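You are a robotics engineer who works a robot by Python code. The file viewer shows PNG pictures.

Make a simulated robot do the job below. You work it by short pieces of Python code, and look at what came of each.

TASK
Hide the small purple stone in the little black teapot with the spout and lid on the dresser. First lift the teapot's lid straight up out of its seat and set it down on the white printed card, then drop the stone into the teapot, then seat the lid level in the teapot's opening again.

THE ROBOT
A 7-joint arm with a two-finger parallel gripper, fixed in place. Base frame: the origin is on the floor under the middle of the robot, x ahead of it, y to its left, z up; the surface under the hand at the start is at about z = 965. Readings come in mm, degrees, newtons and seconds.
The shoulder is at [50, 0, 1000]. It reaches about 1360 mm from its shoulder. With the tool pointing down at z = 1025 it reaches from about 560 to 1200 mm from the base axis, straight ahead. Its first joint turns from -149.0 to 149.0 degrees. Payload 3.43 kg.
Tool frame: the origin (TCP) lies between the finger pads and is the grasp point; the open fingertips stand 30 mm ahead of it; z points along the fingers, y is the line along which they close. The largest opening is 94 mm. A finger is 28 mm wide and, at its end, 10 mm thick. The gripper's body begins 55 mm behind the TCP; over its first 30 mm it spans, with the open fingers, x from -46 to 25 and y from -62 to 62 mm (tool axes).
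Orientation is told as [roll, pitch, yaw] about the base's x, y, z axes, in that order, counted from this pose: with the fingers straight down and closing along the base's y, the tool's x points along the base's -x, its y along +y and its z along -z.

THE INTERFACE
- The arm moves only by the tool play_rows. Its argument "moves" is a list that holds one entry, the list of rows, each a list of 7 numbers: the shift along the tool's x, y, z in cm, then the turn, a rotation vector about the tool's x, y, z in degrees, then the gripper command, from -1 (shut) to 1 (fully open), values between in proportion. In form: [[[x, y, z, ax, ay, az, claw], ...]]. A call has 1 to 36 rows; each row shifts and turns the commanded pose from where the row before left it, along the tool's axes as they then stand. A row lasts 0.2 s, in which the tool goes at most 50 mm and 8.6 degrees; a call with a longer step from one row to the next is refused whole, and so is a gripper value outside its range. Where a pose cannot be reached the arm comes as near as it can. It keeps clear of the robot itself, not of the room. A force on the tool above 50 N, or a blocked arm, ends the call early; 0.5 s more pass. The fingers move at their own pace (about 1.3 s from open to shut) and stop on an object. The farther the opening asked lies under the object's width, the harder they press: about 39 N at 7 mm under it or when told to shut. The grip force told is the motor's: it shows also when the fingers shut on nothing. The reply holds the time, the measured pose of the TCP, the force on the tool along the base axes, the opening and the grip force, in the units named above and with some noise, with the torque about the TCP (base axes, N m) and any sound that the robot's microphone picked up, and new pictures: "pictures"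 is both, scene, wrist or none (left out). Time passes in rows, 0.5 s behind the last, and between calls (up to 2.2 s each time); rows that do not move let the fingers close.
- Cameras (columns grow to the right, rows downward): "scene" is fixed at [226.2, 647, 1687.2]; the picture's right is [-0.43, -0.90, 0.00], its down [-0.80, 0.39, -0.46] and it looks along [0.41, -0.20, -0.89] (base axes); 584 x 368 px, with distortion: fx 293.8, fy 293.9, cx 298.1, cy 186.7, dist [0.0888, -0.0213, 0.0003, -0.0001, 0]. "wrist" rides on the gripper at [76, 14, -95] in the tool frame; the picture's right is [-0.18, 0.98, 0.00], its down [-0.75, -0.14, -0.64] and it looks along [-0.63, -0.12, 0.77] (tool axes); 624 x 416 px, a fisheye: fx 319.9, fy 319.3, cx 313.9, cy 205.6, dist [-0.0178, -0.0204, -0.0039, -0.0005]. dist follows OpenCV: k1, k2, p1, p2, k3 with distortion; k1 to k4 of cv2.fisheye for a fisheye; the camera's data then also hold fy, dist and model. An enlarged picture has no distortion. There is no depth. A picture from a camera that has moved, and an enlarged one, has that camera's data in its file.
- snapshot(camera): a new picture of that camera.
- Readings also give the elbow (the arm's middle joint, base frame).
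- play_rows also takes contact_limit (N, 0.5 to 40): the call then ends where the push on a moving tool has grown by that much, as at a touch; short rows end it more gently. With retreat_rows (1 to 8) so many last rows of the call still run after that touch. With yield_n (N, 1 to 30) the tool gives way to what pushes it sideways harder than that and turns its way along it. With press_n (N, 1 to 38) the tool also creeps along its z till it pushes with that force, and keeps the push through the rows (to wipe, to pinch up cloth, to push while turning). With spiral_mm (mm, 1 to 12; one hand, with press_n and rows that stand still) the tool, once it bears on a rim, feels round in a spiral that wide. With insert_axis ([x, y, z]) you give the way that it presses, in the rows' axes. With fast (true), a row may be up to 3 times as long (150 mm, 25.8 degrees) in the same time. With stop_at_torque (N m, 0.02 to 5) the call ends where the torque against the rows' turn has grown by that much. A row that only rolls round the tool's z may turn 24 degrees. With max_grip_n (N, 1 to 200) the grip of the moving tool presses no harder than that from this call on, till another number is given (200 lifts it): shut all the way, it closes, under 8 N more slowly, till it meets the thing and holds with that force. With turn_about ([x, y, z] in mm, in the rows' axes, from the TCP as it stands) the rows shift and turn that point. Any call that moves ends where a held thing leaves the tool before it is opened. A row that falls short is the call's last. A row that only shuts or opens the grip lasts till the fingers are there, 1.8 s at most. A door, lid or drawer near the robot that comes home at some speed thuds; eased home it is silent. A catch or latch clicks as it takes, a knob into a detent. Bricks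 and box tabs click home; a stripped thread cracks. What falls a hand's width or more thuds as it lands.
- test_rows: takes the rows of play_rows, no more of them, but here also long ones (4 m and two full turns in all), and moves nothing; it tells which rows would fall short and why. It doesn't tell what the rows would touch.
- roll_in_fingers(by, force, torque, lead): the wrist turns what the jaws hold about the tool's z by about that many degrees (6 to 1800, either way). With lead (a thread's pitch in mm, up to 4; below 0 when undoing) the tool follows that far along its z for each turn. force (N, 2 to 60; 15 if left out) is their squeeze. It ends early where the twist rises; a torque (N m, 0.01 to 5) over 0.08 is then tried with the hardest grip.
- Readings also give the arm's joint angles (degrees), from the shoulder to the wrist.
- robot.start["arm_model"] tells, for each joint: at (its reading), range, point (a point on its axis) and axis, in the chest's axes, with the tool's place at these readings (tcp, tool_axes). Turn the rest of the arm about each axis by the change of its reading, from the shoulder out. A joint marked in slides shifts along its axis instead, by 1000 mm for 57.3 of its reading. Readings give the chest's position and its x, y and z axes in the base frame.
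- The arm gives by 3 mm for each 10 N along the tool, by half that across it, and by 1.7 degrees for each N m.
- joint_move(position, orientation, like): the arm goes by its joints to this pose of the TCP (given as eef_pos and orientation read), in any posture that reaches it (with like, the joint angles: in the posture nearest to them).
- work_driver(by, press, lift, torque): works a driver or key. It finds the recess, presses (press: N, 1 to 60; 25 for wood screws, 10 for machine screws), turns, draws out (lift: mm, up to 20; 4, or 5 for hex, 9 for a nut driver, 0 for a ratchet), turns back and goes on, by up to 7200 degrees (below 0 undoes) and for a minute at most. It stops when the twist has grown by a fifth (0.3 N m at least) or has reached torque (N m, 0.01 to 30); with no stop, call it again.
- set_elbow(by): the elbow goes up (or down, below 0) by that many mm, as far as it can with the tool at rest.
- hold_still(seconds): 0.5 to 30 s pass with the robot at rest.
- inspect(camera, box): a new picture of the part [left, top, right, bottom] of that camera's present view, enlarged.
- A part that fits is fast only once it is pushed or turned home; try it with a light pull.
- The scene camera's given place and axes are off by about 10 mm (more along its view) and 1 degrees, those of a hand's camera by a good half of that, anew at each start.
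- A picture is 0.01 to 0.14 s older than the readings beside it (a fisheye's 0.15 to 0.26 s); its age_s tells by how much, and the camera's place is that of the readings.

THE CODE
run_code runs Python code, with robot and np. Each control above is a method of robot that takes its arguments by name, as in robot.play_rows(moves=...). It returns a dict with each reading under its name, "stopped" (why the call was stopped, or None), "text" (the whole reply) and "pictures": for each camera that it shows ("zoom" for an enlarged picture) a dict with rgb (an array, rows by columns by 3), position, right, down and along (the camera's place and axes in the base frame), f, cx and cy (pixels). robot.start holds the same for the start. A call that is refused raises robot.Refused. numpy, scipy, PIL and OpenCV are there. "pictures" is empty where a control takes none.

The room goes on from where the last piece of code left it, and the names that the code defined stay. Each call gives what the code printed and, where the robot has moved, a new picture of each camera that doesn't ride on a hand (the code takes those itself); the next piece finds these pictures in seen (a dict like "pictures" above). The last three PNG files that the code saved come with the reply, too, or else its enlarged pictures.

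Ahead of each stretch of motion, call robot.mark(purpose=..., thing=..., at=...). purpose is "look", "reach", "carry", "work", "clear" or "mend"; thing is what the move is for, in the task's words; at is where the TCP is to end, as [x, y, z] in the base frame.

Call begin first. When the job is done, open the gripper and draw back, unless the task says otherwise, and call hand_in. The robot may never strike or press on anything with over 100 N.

Request:
begin()

```text
The code runs in /workdir/runs/start0.
t: 0.0
eef_pos: [569.0, 775.2, 1137.3]
orientation: [0.1, 0.0, 0.0]
contact_force: [0.3, 0.0, -1.1]
moment: [0.02, 0.03, -0.03]
finger_gap: 94.0
grip_force: 0.0
joint angles: [-56.2, 109.9, 14.1, 14.1, 0.1, -109.8, 56.2]
elbow: [516.1, 694.2, 1303.1]
chest position: [-0.0, 0.0, 1000.7]
chest axes: [[1.0, 0.0, 0.0], [0.0, 1.0, 0.0], [0.0, 0.0, 1.0]]
at 0 s; pictures: scene
```

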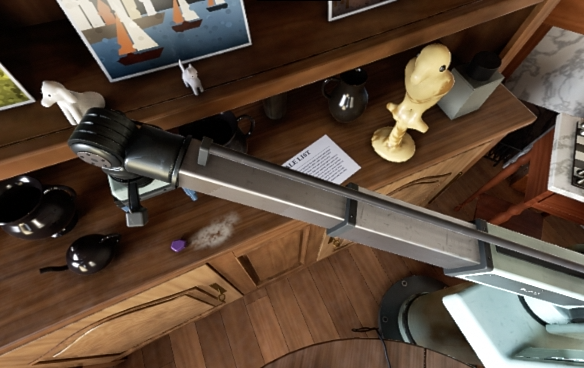

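```python
from PIL import Image
import cv2
print(robot.start.keys())
print(robot.start['arm_model'])
s=robot.snapshot(camera='scene'); w=robot.snapshot(camera='wrist')
print({k:v for k,v in s['pictures']['scene'].items() if k!='rgb'})
print({k:v for k,v in w['pictures']['wrist'].items() if k!='rgb'})
Image.fromarray(s['pictures']['scene']['rgb']).resize((1752,1104),Image.LANCZOS).save('s.png')
Image.fromarray(w['pictures']['wrist']['rgb']).resize((1248,832),Image.LANCZOS).save('w.png')
z=robot.inspect(camera='scene',box=[20,200,150,300])
Image.fromarray(z['pictures']['zoom']['rgb']).save('z.png')
print({k:v for k,v in z['pictures']['zoom'].items() if k!='rgb'}, z['pictures']['zoom']['rgb'].shape)
```

```text
dict_keys(['stopped', 'text', 't', 'eef_pos', 'orientation', 'contact_force', 'moment', 'finger_gap', 'grip_force', 'joint angles', 'elbow', 'chest position', 'chest axes', 'pictures', 'arm_model'])
{'at': [-56.19, 109.89, 14.09, 14.09, 0.06, -109.83, 56.19], 'range': [[-147.0, 147.0], [38.0, 138.0], [0.0, 19.0], [0.0, 19.0], [-164.0, 164.0], [-115.0, 115.0], [-172.0, 172.0]], 'point': [[50.0, 0.0, -130.0], [50.0, 0.0, 0.0], [377.5, 489.0, 213.0], [516.6, 696.8, 303.5], [516.6, 696.8, 303.5], [568.9, 774.9, 337.5], [568.9, 775.0, 272.5]], 'axis': [[0.0, 0.0, -1.0], [0.8309, -0.5564, 0.0], [0.5232, 0.7813, 0.3403], [0.5232, 0.7813, 0.3403], [0.5232, 0.7813, 0.3403], [0.8311, -0.5561, -0.001], [-0.0002, 0.0015, -1.0]], 'slides': [False, False, True, True, False, False, False], 'tcp': [568.9, 775.2, 137.5], 'tool_axes': [[-1.0, -0.0003, 0.0002], [-0.0003, 1.0, 0.0015], [-0.0002, 0.0015, -1.0]]}
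{'position': array([ 226.2,  647. , 1687.2]), 'right': array([-0.4339, -0.9009,  0.    ]), 'down': array([-0.8021,  0.3864, -0.4553]), 'along': array([ 0.4102, -0.1976, -0.8903]), 'f': 293.8, 'cx': 298.1, 'cy': 186.7, 'fy': 293.9, 'dist': array([ 0.0888, -0.0213,  0.0003, -0.0001,  0.    ]), 'model': 'radial', 'age_s': 0.035}
{'position': array([ 492.2,  788.6, 1231.8]), 'right': array([0.1839, 0.983 , 0.0029]), 'down': array([ 0.7536, -0.1428,  0.6416]), 'along': array([ 0.6311, -0.1158, -0.767 ]), 'f': 319.9, 'cx': 313.9, 'cy': 205.6, 'fy': 319.3, 'dist': array([-0.0178, -0.0204, -0.0039, -0.0005]), 'model': 'fisheye', 'age_s': 0.211}
{'position': array([ 226.2,  647. , 1687.2]), 'right': array([-0.4339, -0.9009,  0.    ]), 'down': array([-0.8021,  0.3864, -0.4553]), 'along': array([ 0.4102, -0.1976, -0.8903]), 'f': 1123.4, 'cx': 1069.3, 'cy': -47.8, 'age_s': 0.035} (372, 584, 3)
at 0 s; pictures: s.png, w.png, z.png
```

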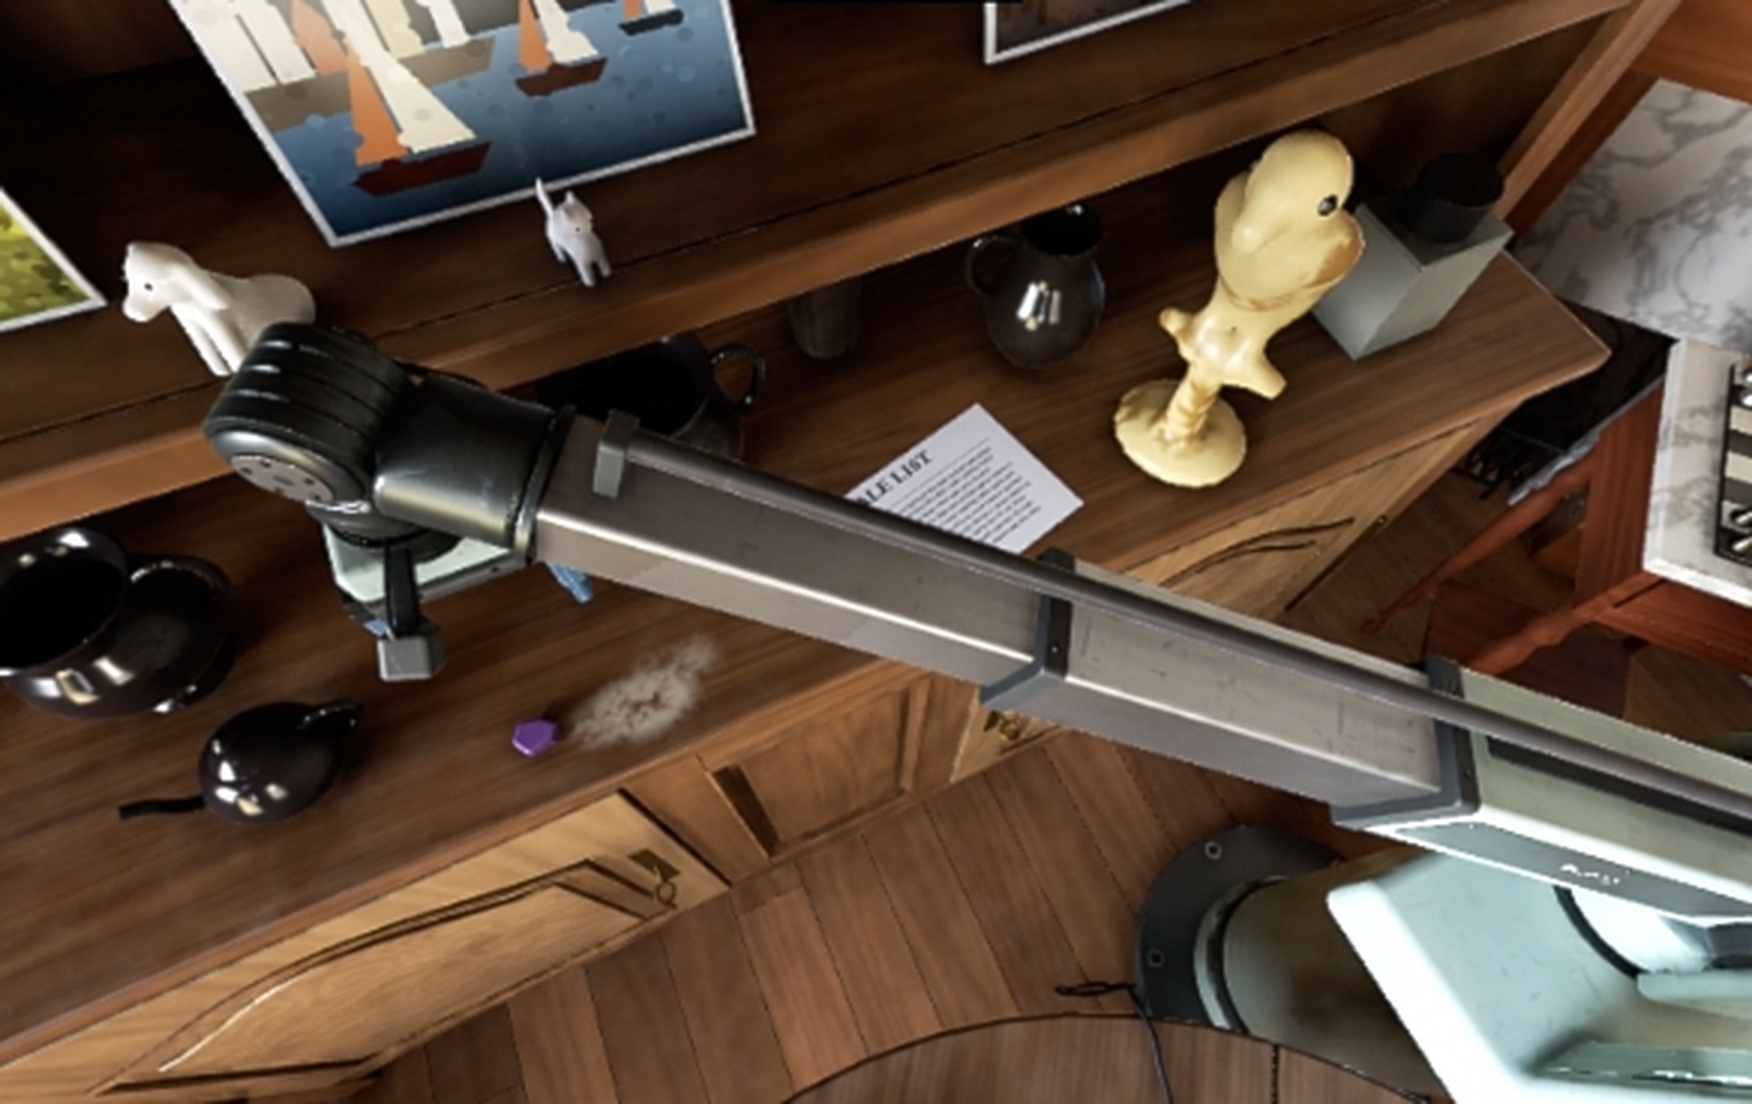

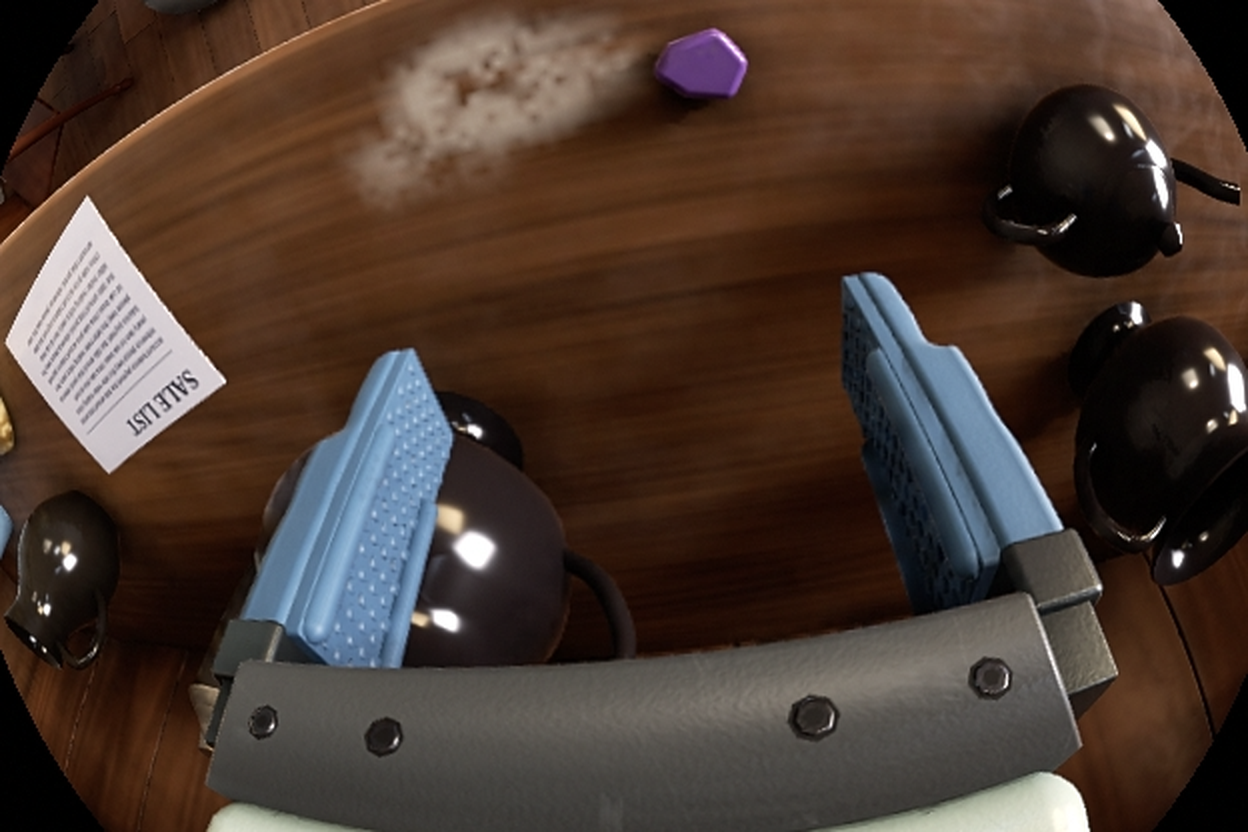

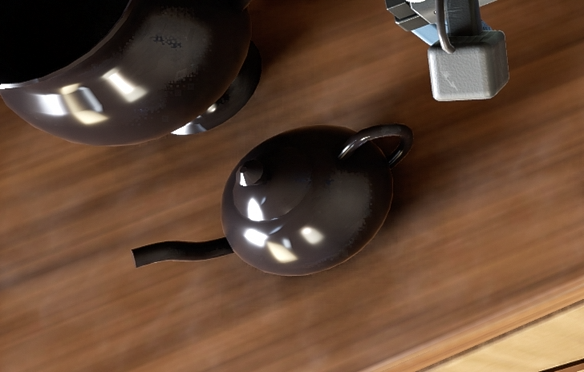

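```python
def ray(p,u,v):
    f=p['f']; fy=p.get('fy',f)
    K=np.array([[f,0,p['cx']],[0,fy,p['cy']],[0,0,1.]])
    pt=np.array([[[u,v]]],float)
    m=p.get('model')
    if m=='fisheye': x,y=cv2.fisheye.undistortPoints(pt,K,np.array(p['dist'],float))[0,0]
    elif m=='radial': x,y=cv2.undistortPoints(pt,K,np.array(p['dist'],float))[0,0]
    else: x,y=(u-p['cx'])/f,(v-p['cy'])/fy
    d=x*np.array(p['right'])+y*np.array(p['down'])+np.array(p['along'])
    return np.array(p['position'],float), d/np.linalg.norm(d)
def onz(p,u,v,z):
    o,d=ray(p,u,v); return o+d*(z-o[2])/d[2]
def proj(p,P):
    P=np.atleast_2d(P).astype(float)-p['position']
    c=np.stack([P@p['right'],P@p['down'],P@p['along']],1)
    f=p['f']; fy=p.get('fy',f)
    K=np.array([[f,0,p['cx']],[0,fy,p['cy']],[0,0,1.]])
    m=p.get('model')
    if m=='fisheye': r=cv2.fisheye.projectPoints(c[None],np.zeros(3),np.zeros(3),K,np.array(p['dist'],float))[0][0]
    elif m=='radial': r=cv2.projectPoints(c,np.zeros(3),np.zeros(3),K,np.array(p['dist'],float))[0][:,0]
    else: r=np.stack([c[:,0]/c[:,2]*f+p['cx'],c[:,1]/c[:,2]*fy+p['cy']],1)
    return r
def tri(*rs):
    A=np.zeros((3,3));b=np.zeros(3)
    for o,d in rs:
        M=np.eye(3)-np.outer(d,d);A+=M;b+=M@o
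    X=np.linalg.solve(A,b)
    return X,[float(np.linalg.norm(np.cross(X-o,d))) for o,d in rs]
def zoom(cam,box,name,sc=2,gamma=1.0):
    z=robot.inspect(camera=cam,box=box)['pictures']['zoom']
    show(z,name,sc,gamma); return z
def show(z,name,sc=2,gamma=1.0):
    a=z['rgb']
    if gamma!=1: a=(255*(a/255.)**gamma).astype(np.uint8)
    im=Image.fromarray(a); im.resize((int(im.width*sc),int(im.height*sc)),Image.LANCZOS).save(name)
np.set_printoptions(precision=1,suppress=True)
S0=s['pictures']['scene'];W0=w['pictures']['wrist']
zs=zoom('scene',[55,225,127,280],'a.png',2,0.6)
zw=zoom('wrist',[485,35,624,145],'b.png',2,0.6)
print(zs['rgb'].shape,zw['rgb'].shape)
for z in (zs,zw): print({k:v for k,v in z.items() if k!='rgb'})
```

```text
(372, 584, 3) (624, 624, 3)
{'position': array([ 226.2,  647. , 1687.2]), 'right': array([-0.4, -0.9,  0. ]), 'down': array([-0.8,  0.4, -0.5]), 'along': array([ 0.4, -0.2, -0.9]), 'f': 2034.9, 'cx': 1668.4, 'cy': -253.0, 'age_s': 0.035}
{'position': array([ 492.2,  788.6, 1231.8]), 'right': array([0.2, 1. , 0. ]), 'down': array([ 0.8, -0.1,  0.6]), 'along': array([ 0.6, -0.1, -0.8]), 'f': 323.4, 'cx': -69.9, 'cy': 693.5, 'age_s': 0.211}
at 0 s; pictures: a.png, b.png
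```

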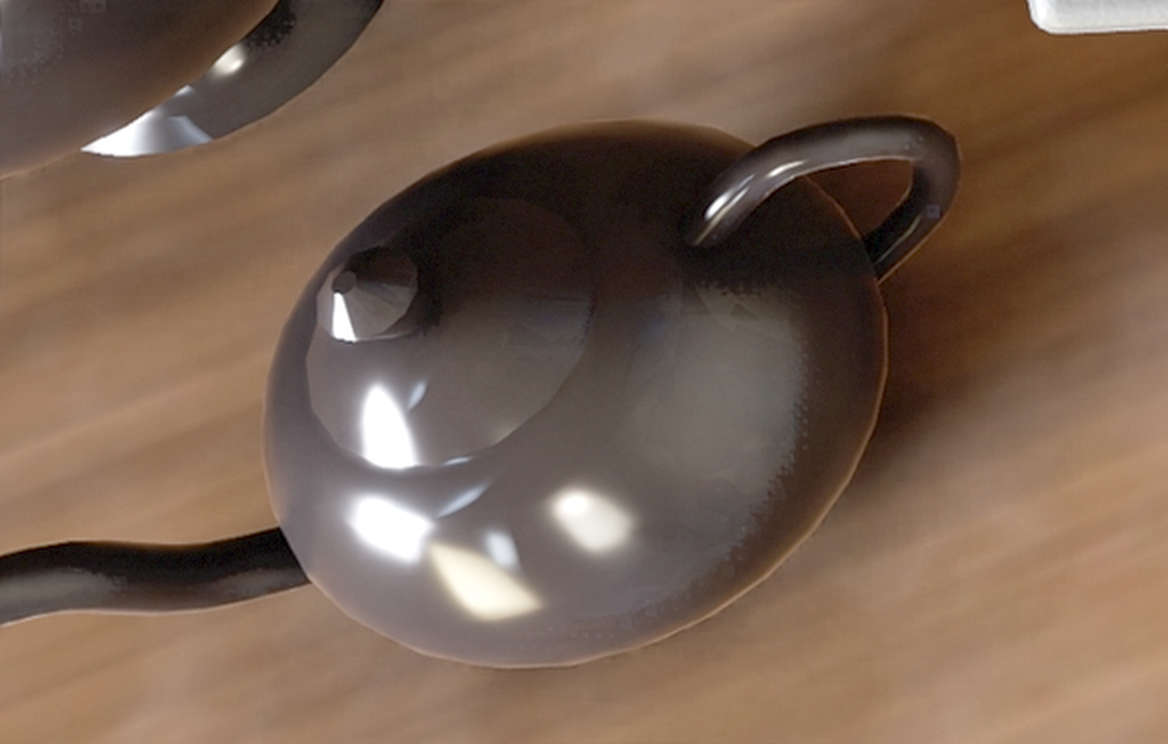

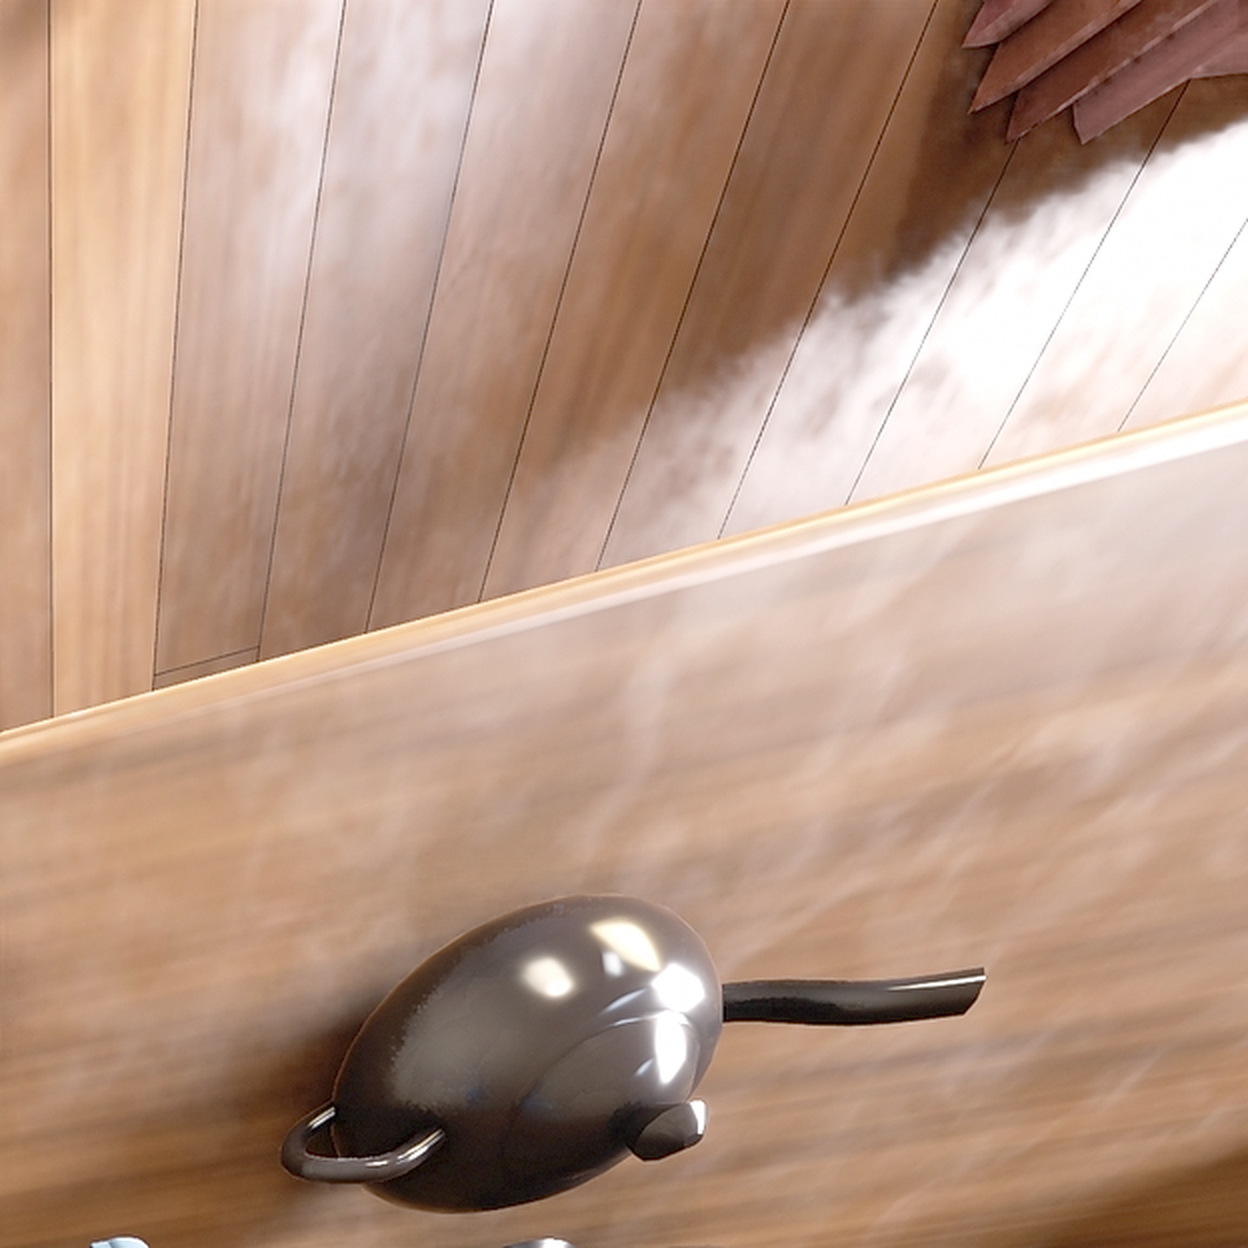

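```python
zw2=zoom('wrist',[545,80,600,135],'a.png',2,0.6)
print({k:v for k,v in zw2.items() if k!='rgb'})
zst=zoom('wrist',[315,5,385,60],'b.png',2,0.8)
zss=zoom('scene',[150,225,210,265],'c.png',2,0.8)
print(tri(ray(zs,343/2,282/2),ray(zw,700/2,1127/2)))
```

```text
{'position': array([ 492.2,  788.6, 1231.8]), 'right': array([0.2, 1. , 0. ]), 'down': array([ 0.8, -0.1,  0.6]), 'along': array([ 0.6, -0.1, -0.8]), 'f': 1078.5, 'cx': -999.6, 'cy': 821.9, 'age_s': 0.211}
(array([ 588. ,  989.4, 1065. ]), [2.804184522292491, 2.804184522292399])
at 0 s; pictures: a.png, b.png, c.png
```

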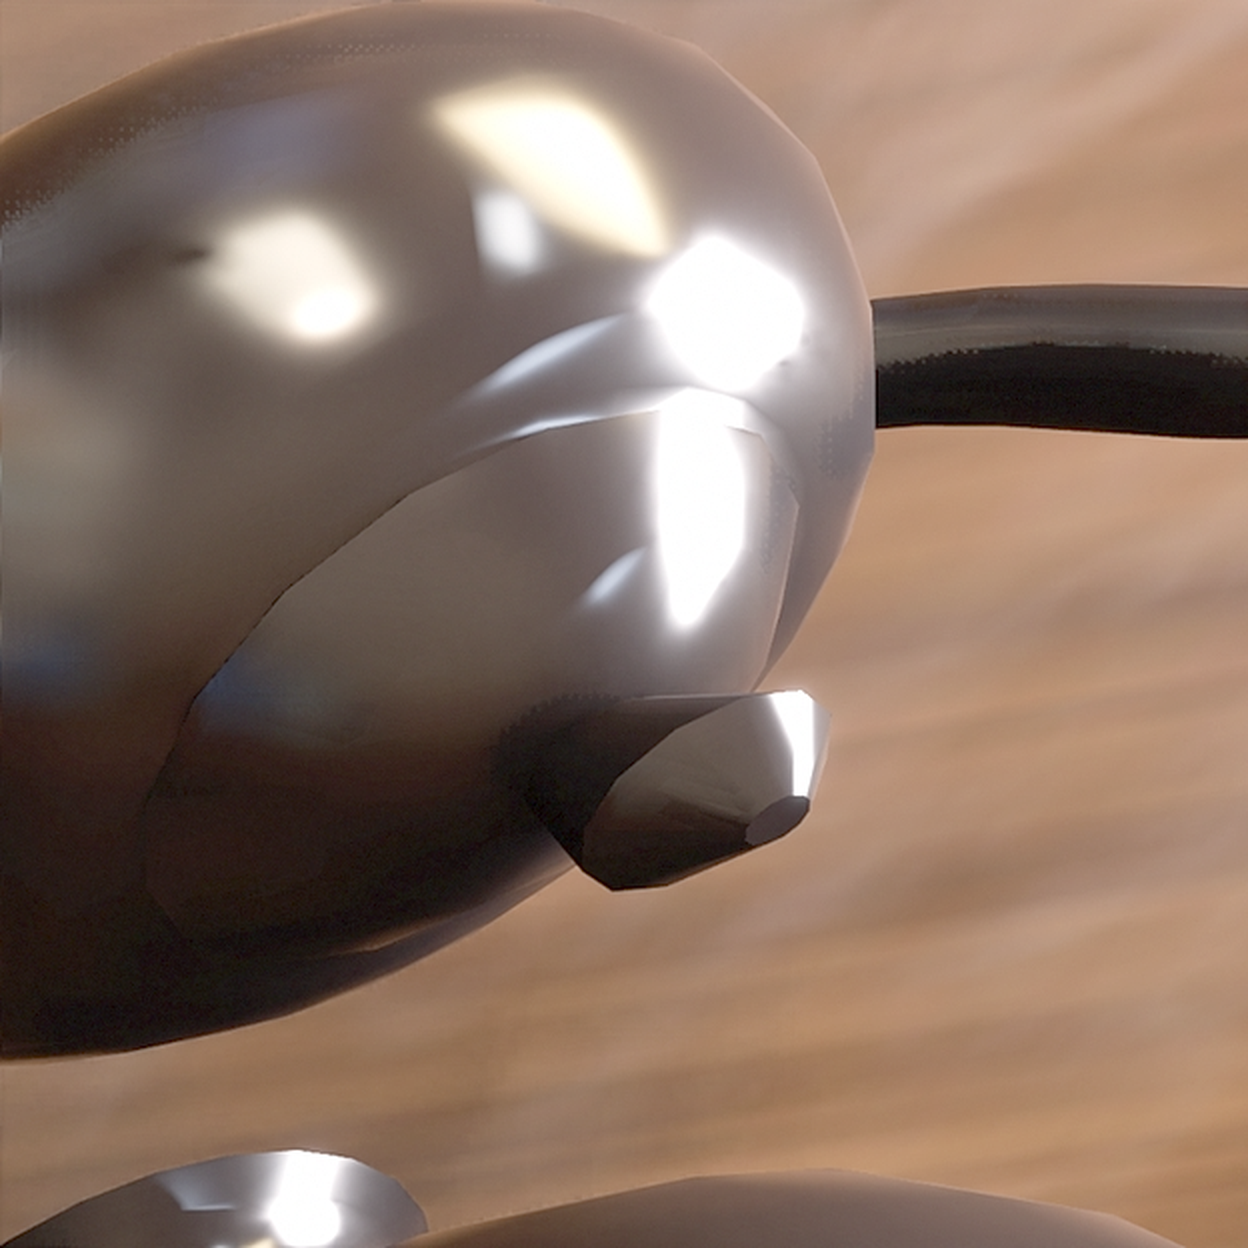

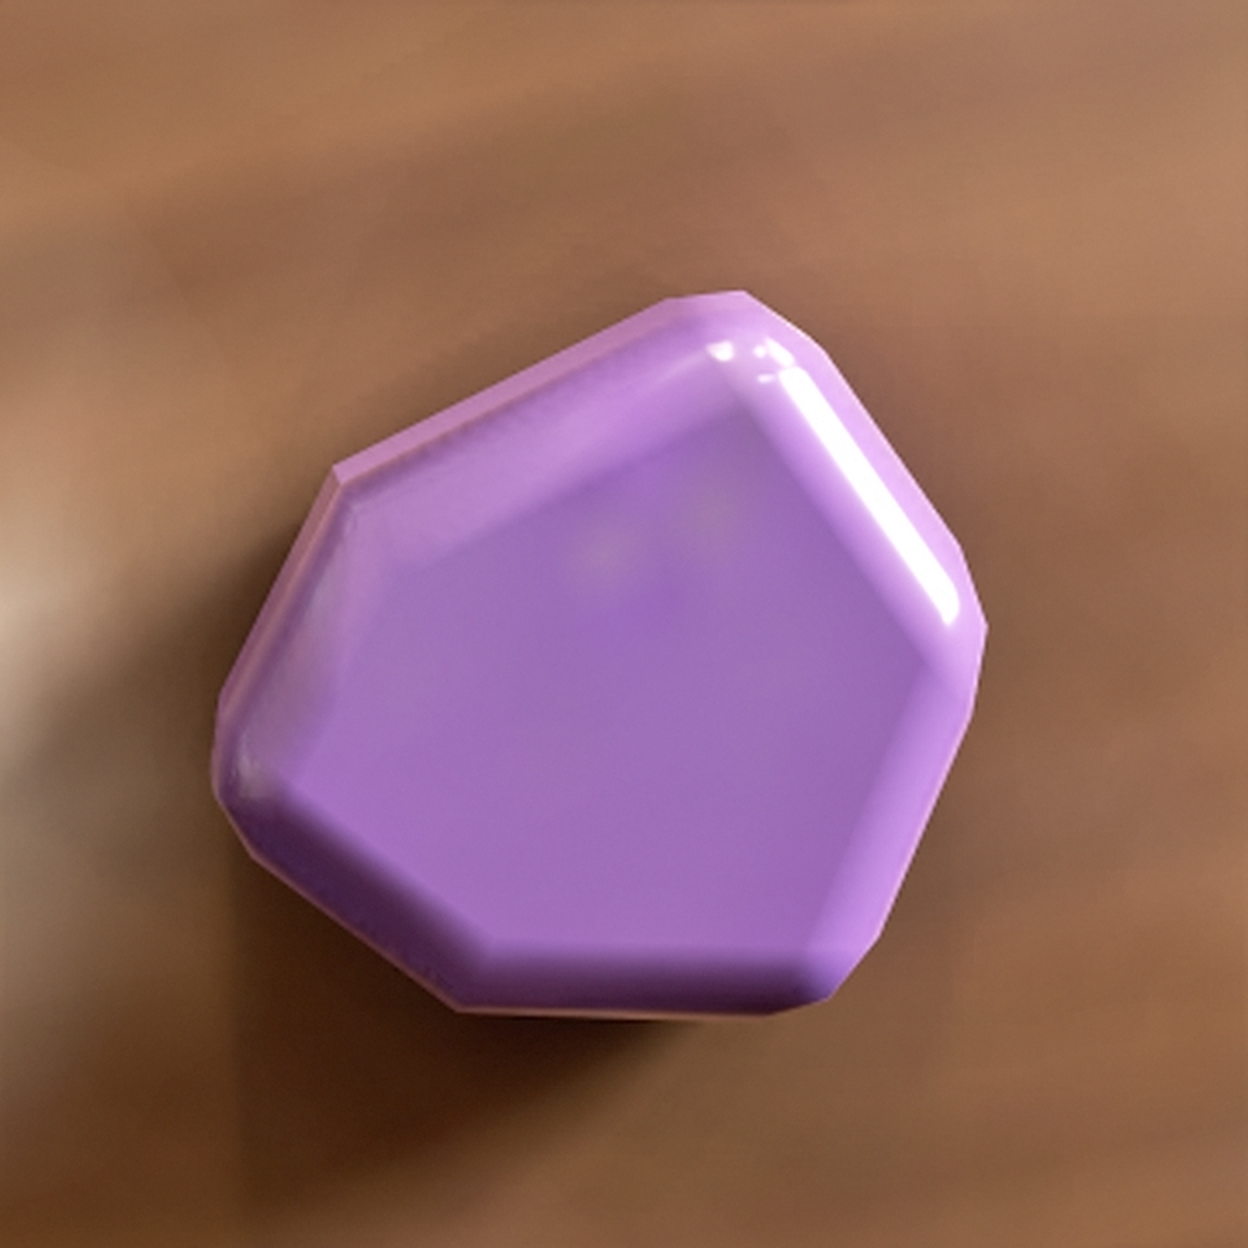

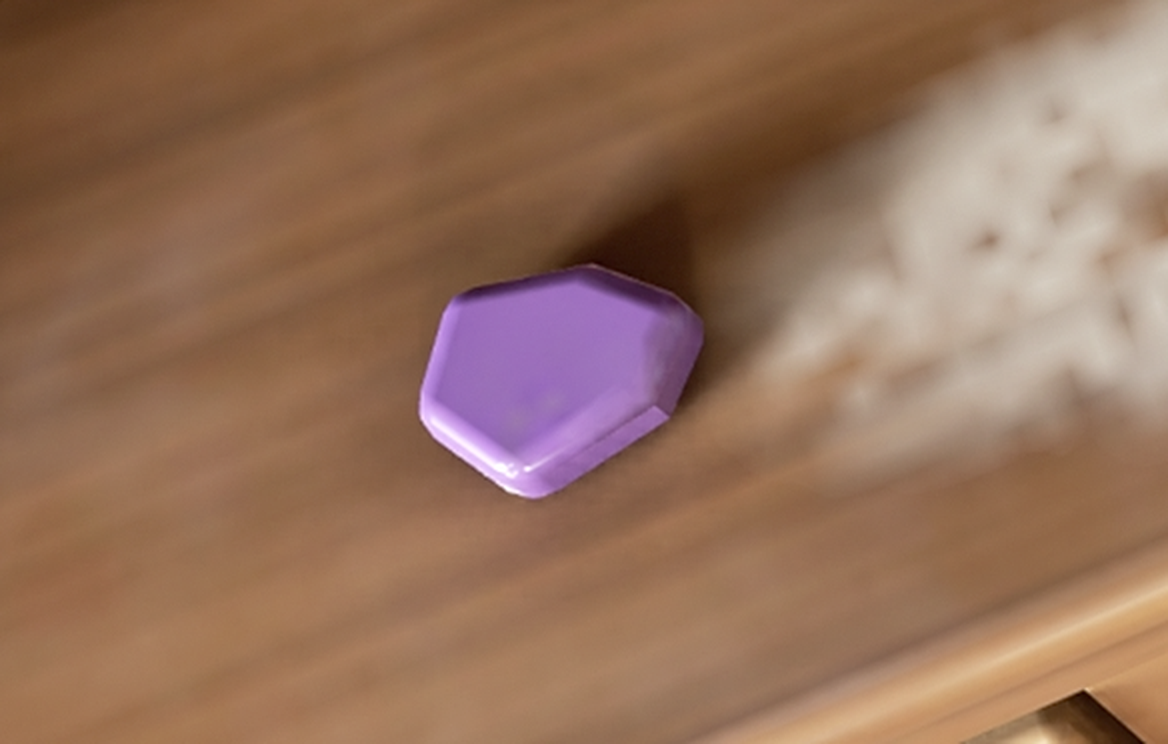

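```python
print('knob top',tri(ray(zs,343/2,282/2),ray(zw2,778/2,820/2)))
# stone
print('stone corner',tri(ray(zst,345/2,485/2),ray(zss,655/2,406/2)))
print('stone corner low',tri(ray(zst,335/2,465/2),ray(zss,668/2,417/2)))
print('stone corner',tri(ray(zst,460/2,1010/2),ray(zss,595/2,264/2)))
out=[(335,465),(668,298),(743,291),(823,347),(960,545),(987,628),(972,715),(880,938),(830,998),(770,1017),(460,1011),(252,858),(213,790),(219,697)]
for u,v in out: print(onz(zst,u/2,v/2,978))
# card
print('card')
for (a,b) in [((977,404),(110,473)),((1083,503),(6,343))]:
    print(tri(ray(S0,a[0]/3-.33,a[1]/3-.33),ray(W0,b[0]/2-.25,b[1]/2-.25)))
for b in [(110,473),(6,343),(87,196),(227,382)]: print(onz(W0,b[0]/2,b[1]/2,965))
for a in [(977,404),(1083,503)]: print(onz(S0,a[0]/3,a[1]/3,965))
print('dresser front edge')
for a in [(0,1060),(620,780),(1607,355),(1505,250)]: print(onz(S0,a[0]/3,a[1]/3,965))
print('shelf edge')
for z in (1200,1250,1300,1350):
  print(z,[onz(S0,a[0]/3,a[1]/3,z) for a in [(0,490),(700,285),(1400,50)]],[onz(S0,a[0]/3,a[1]/3,z) for a in [(0,540),(700,328),(1400,85)]])
```

```text
knob top (array([ 590.8,  991. , 1063. ]), [1.3499032363702763, 1.3499032363703574])
stone corner (array([520.8, 802.1, 993.7]), [3.684255022581977, 3.6842550225818407])
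stone corner low (array([520.5, 801.9, 989.3]), [3.707080118361417, 3.707080118361321])
stone corner (array([541.3, 803.8, 996.6]), [3.23591740177361, 3.2359174017738646])
[523.9 799.3 978. ]
[520.4 814.9 978. ]
[520.8 818.2 978. ]
[523.6 821.6 978. ]
[532.4 827.3 978. ]
[535.9 828.4 978. ]
[539.3 827.5 978. ]
[547.9 822.6 978. ]
[550.1 820.1 978. ]
[550.4 817.1 978. ]
[547.4 802.2 978. ]
[538.9 793.2 978. ]
[535.8 791.8 978. ]
[532.  792.7 978. ]
card
(array([683. , 338.9, 975.2]), [5.017938317045887, 5.017938317045996])
(array([541.1, 301.5, 974.2]), [7.04384813919832, 7.043848139198019])
[697.6 317.1 965. ]
[550.6 277.4 965. ]
[494.9 472.5 965. ]
[643.5 512.9 965. ]
[682.  334.9 965. ]
[536.1 299.2 965. ]
dresser front edge
[ 479.8 1194.   965. ]
[475.6 772.4 965. ]
[ 458.3 -248.5  965. ]
[ 611.  -261.7  965. ]
shelf edge
1200 [array([ 729.4, 1007.1, 1200. ]), array([ 714.8,  568.7, 1200. ]), array([ 696.4,  -44.4, 1200. ])] [array([ 691.9, 1008.7, 1200. ]), array([ 677. ,  582.8, 1200. ]), array([ 662.,  -17., 1200.])]
1250 [array([ 677.8,  970.1, 1250. ]), array([ 664.6,  576.7, 1250. ]), array([ 648.1,   26.6, 1250. ])] [array([ 644.1,  971.5, 1250. ]), array([ 630.8,  589.4, 1250. ]), array([ 617.3,   51.2, 1250. ])]
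1300 [array([ 626.1,  933.2, 1300. ]), array([ 614.5,  584.8, 1300. ]), array([ 599.9,   97.5, 1300. ])] [array([ 596.3,  934.4, 1300. ]), array([ 584.5,  596. , 1300. ]), array([ 572.6,  119.3, 1300. ])]
1350 [array([ 574.5,  896.2, 1350. ]), array([ 564.3,  592.8, 1350. ]), array([ 551.6,  168.5, 1350. ])] [array([ 548.5,  897.3, 1350. ]), array([ 538.2,  602.6, 1350. ]), array([ 527.8,  187.4, 1350. ])]
at 0 s; pictures: none, as the robot has not moved
```

```python
from scipy.spatial.transform import Rotation as Rot
R0=np.diag([-1.,1,-1])
def Rof(o): return Rot.from_euler('xyz',o,degrees=True).as_matrix()@R0
st=robot.start
P0=np.array(st['eef_pos']);Rs=Rof(st['orientation'])
def overlay(z,pts,name,sc=2,gamma=1.0,r=4):
    a=z['rgb']
    if gamma!=1: a=(255*(a/255.)**gamma).astype(np.uint8)
    a=cv2.resize(a,None,fx=sc,fy=sc,interpolation=cv2.INTER_CUBIC)
    for q in proj(z,np.array(pts)):
        cv2.circle(a,(int(round((q[0]+.5)*sc-.5)),int(round((q[1]+.5)*sc-.5))),r,(255,0,0),-1 if r<3 else 1)
    Image.fromarray(a).save(name)
tips=[P0+Rs@np.array([x,y,30]) for x in(-14,0,14) for y in (-57,-47,47,57)]
zf1=robot.inspect(camera='wrist',box=[160,160,250,250])['pictures']['zoom']
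zf2=robot.inspect(camera='wrist',box=[395,125,485,215])['pictures']['zoom']
overlay(zf1,tips,'a.png');overlay(zf2,tips,'b.png')
zsh=zoom('scene',[440,0,584,130],'c.png',2,0.6)
```

```text
at 0 s; pictures: a.png, b.png, c.png
```

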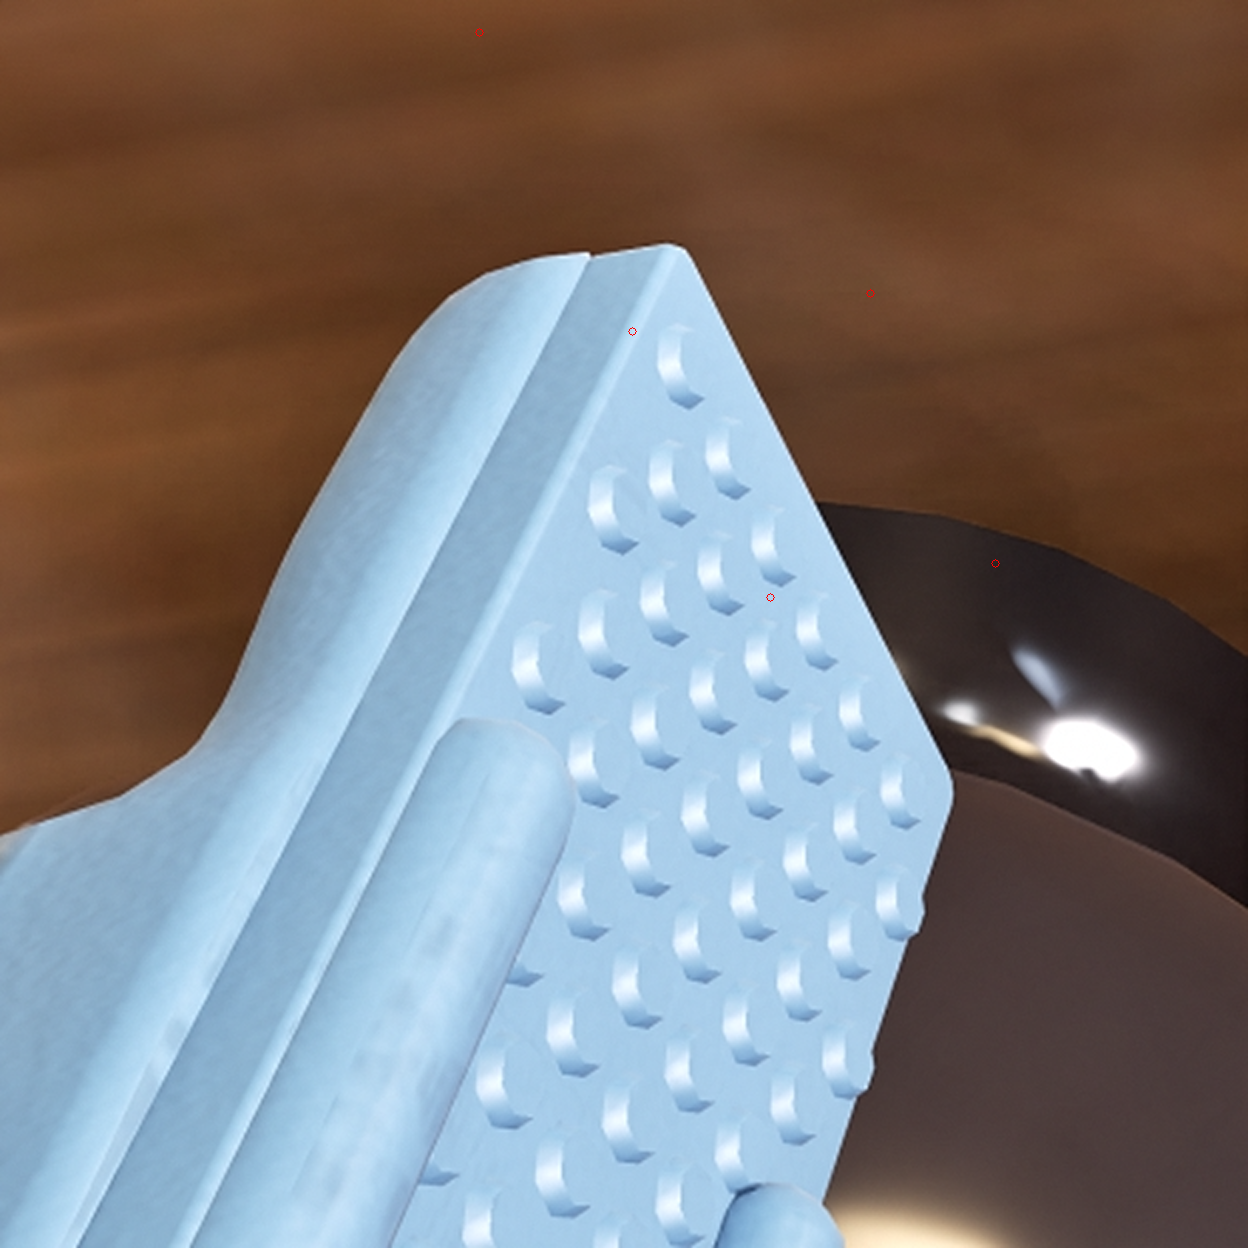

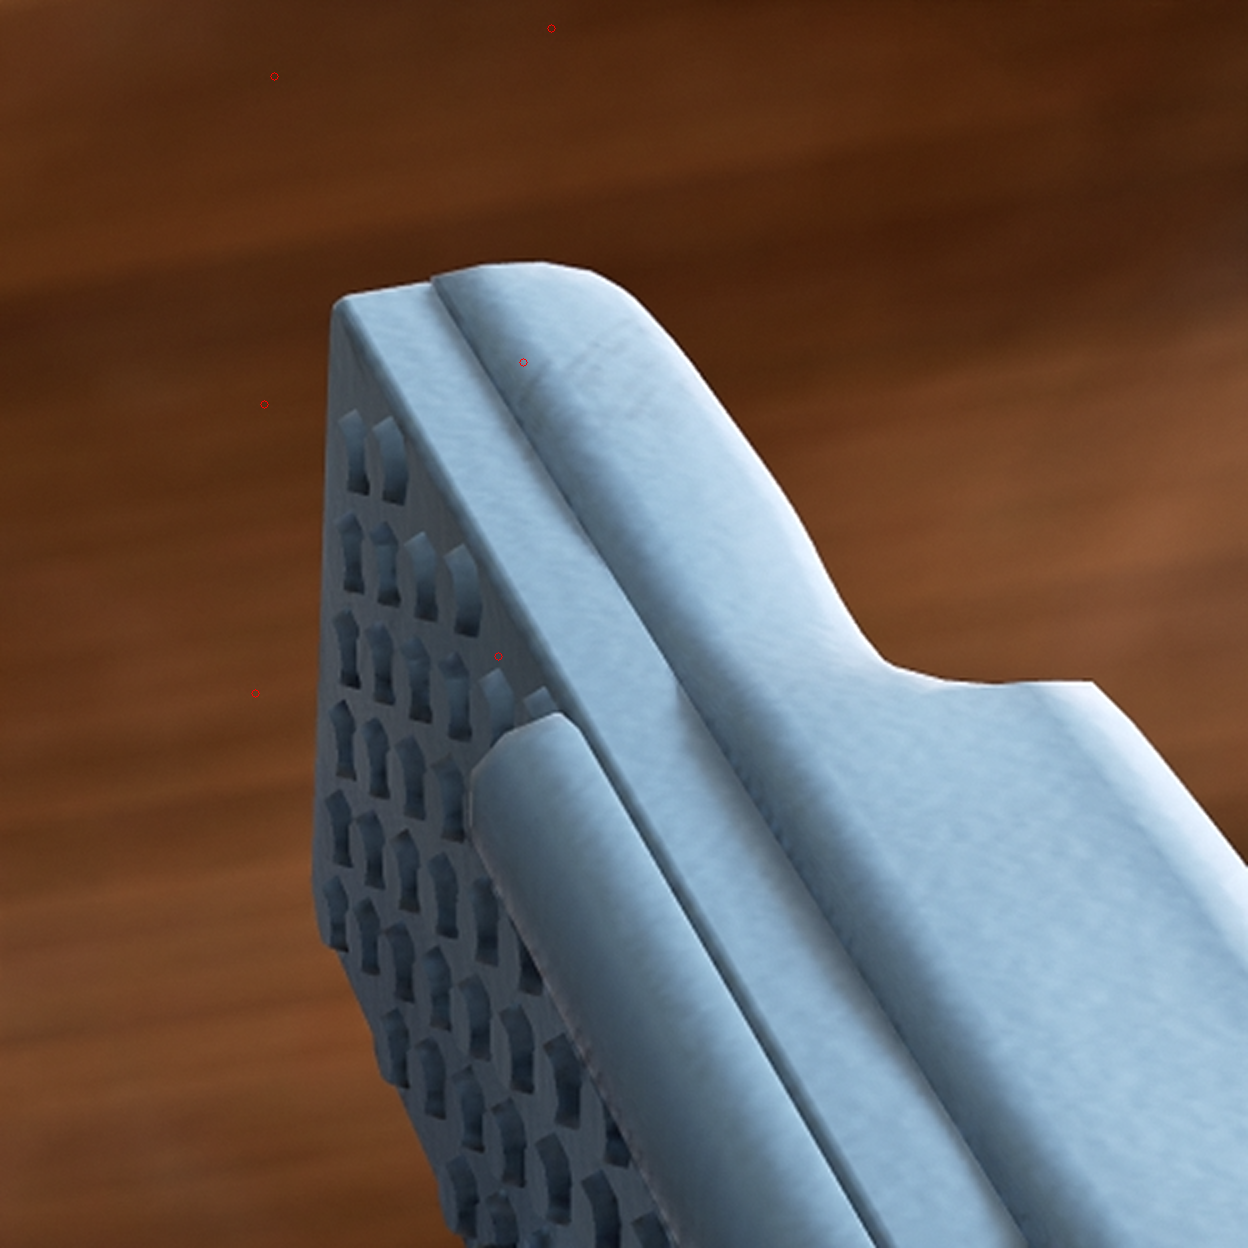

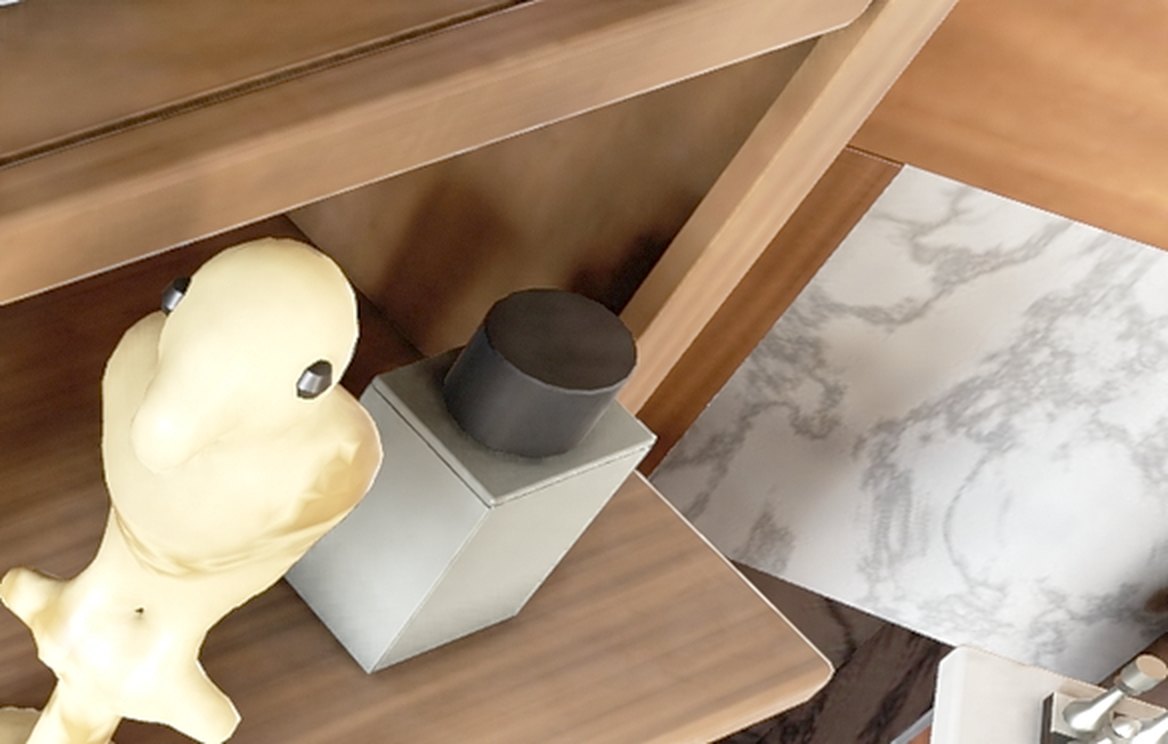

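```python
a=onz(zsh,290/2,215/2,965);b=onz(zsh,420/2,355/2,965);print(a,b)
o,d=ray(zsh,820/2,38/2)
n=np.cross(b-a,[0,0,1]);t=((a-o)@n)/(d@n);E=o+t*d;print('shelf lower front edge at upright',E)
for a_ in [(0,540),(700,328)]: print(onz(S0,a_[0]/3,a_[1]/3,E[2]))
from scipy.optimize import least_squares
# nominal camera in tool frame
Cw=np.stack([W0['right'],W0['down'],W0['along']],1)
print(Rs.T@(W0['position']-P0)); print(np.round(Rs.T@Cw,4).tolist())
def fixw(p,Rt,x):
    q=dict(p); dR=Rt@Rot.from_rotvec(np.radians(x[3:6])).as_matrix()@Rt.T
    q['position']=np.array(p['position'])+Rt@x[:3]
    for k in('right','down','along'): q[k]=dR@np.array(p[k])
    return q
fobs=[(zf1,(14,-1),(684,241)),(zf1,(-14,-1),(957,785)),(zf2,(14,1),(332,298)),(zf2,(-14,1),(311,900))]
def res(x):
    r=[]
    for z,(tx,sg),uv in fobs:
        r+=list((proj(fixw(z,Rs,x),P0+Rs@np.array([tx,sg*(47+x[6]),30]))[0]-(np.array(uv)/2-.25))/2)
    return np.r_[r,x[:3]/4,x[3:6]/0.4,(x[6]-0.5)/0.7]
f=least_squares(res,np.zeros(7));print(np.round(f.x,2).tolist(),f.fun)
```

```text
[ 871.6 -219.2  965. ] [ 739.4 -211.3  965. ]
shelf lower front edge at upright [ 645.  -205.7 1210.8]
[ 681.6 1000.6 1210.8]
[ 667.1  584.2 1210.8]
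[ 76.8  13.6 -94.5]
[[-0.1839, -0.7536, -0.6311], [0.983, -0.1417, -0.1171], [-0.0012, -0.6418, 0.7668]]
[5.63, 1.37, 6.84, 0.06, 0.11, 0.22, 1.48] [-0.1 -0.9  0.3  0.9  0.2  0.4 -0.4 -0.4  1.4  0.3  1.7  0.1  0.3  0.5
  1.4]
at 0 s; pictures: none, as the robot has not moved
```

```python
XW=f.x[:6].copy()
zu=zoom('scene',[0,160,110,250],'a.png',2,0.6)
zp=zoom('scene',[160,95,380,200],'b.png',2,0.6)
zc=zoom('wrist',[0,90,130,245],'c.png',2,0.8)
```

```text
at 0 s; pictures: a.png, b.png, c.png
```

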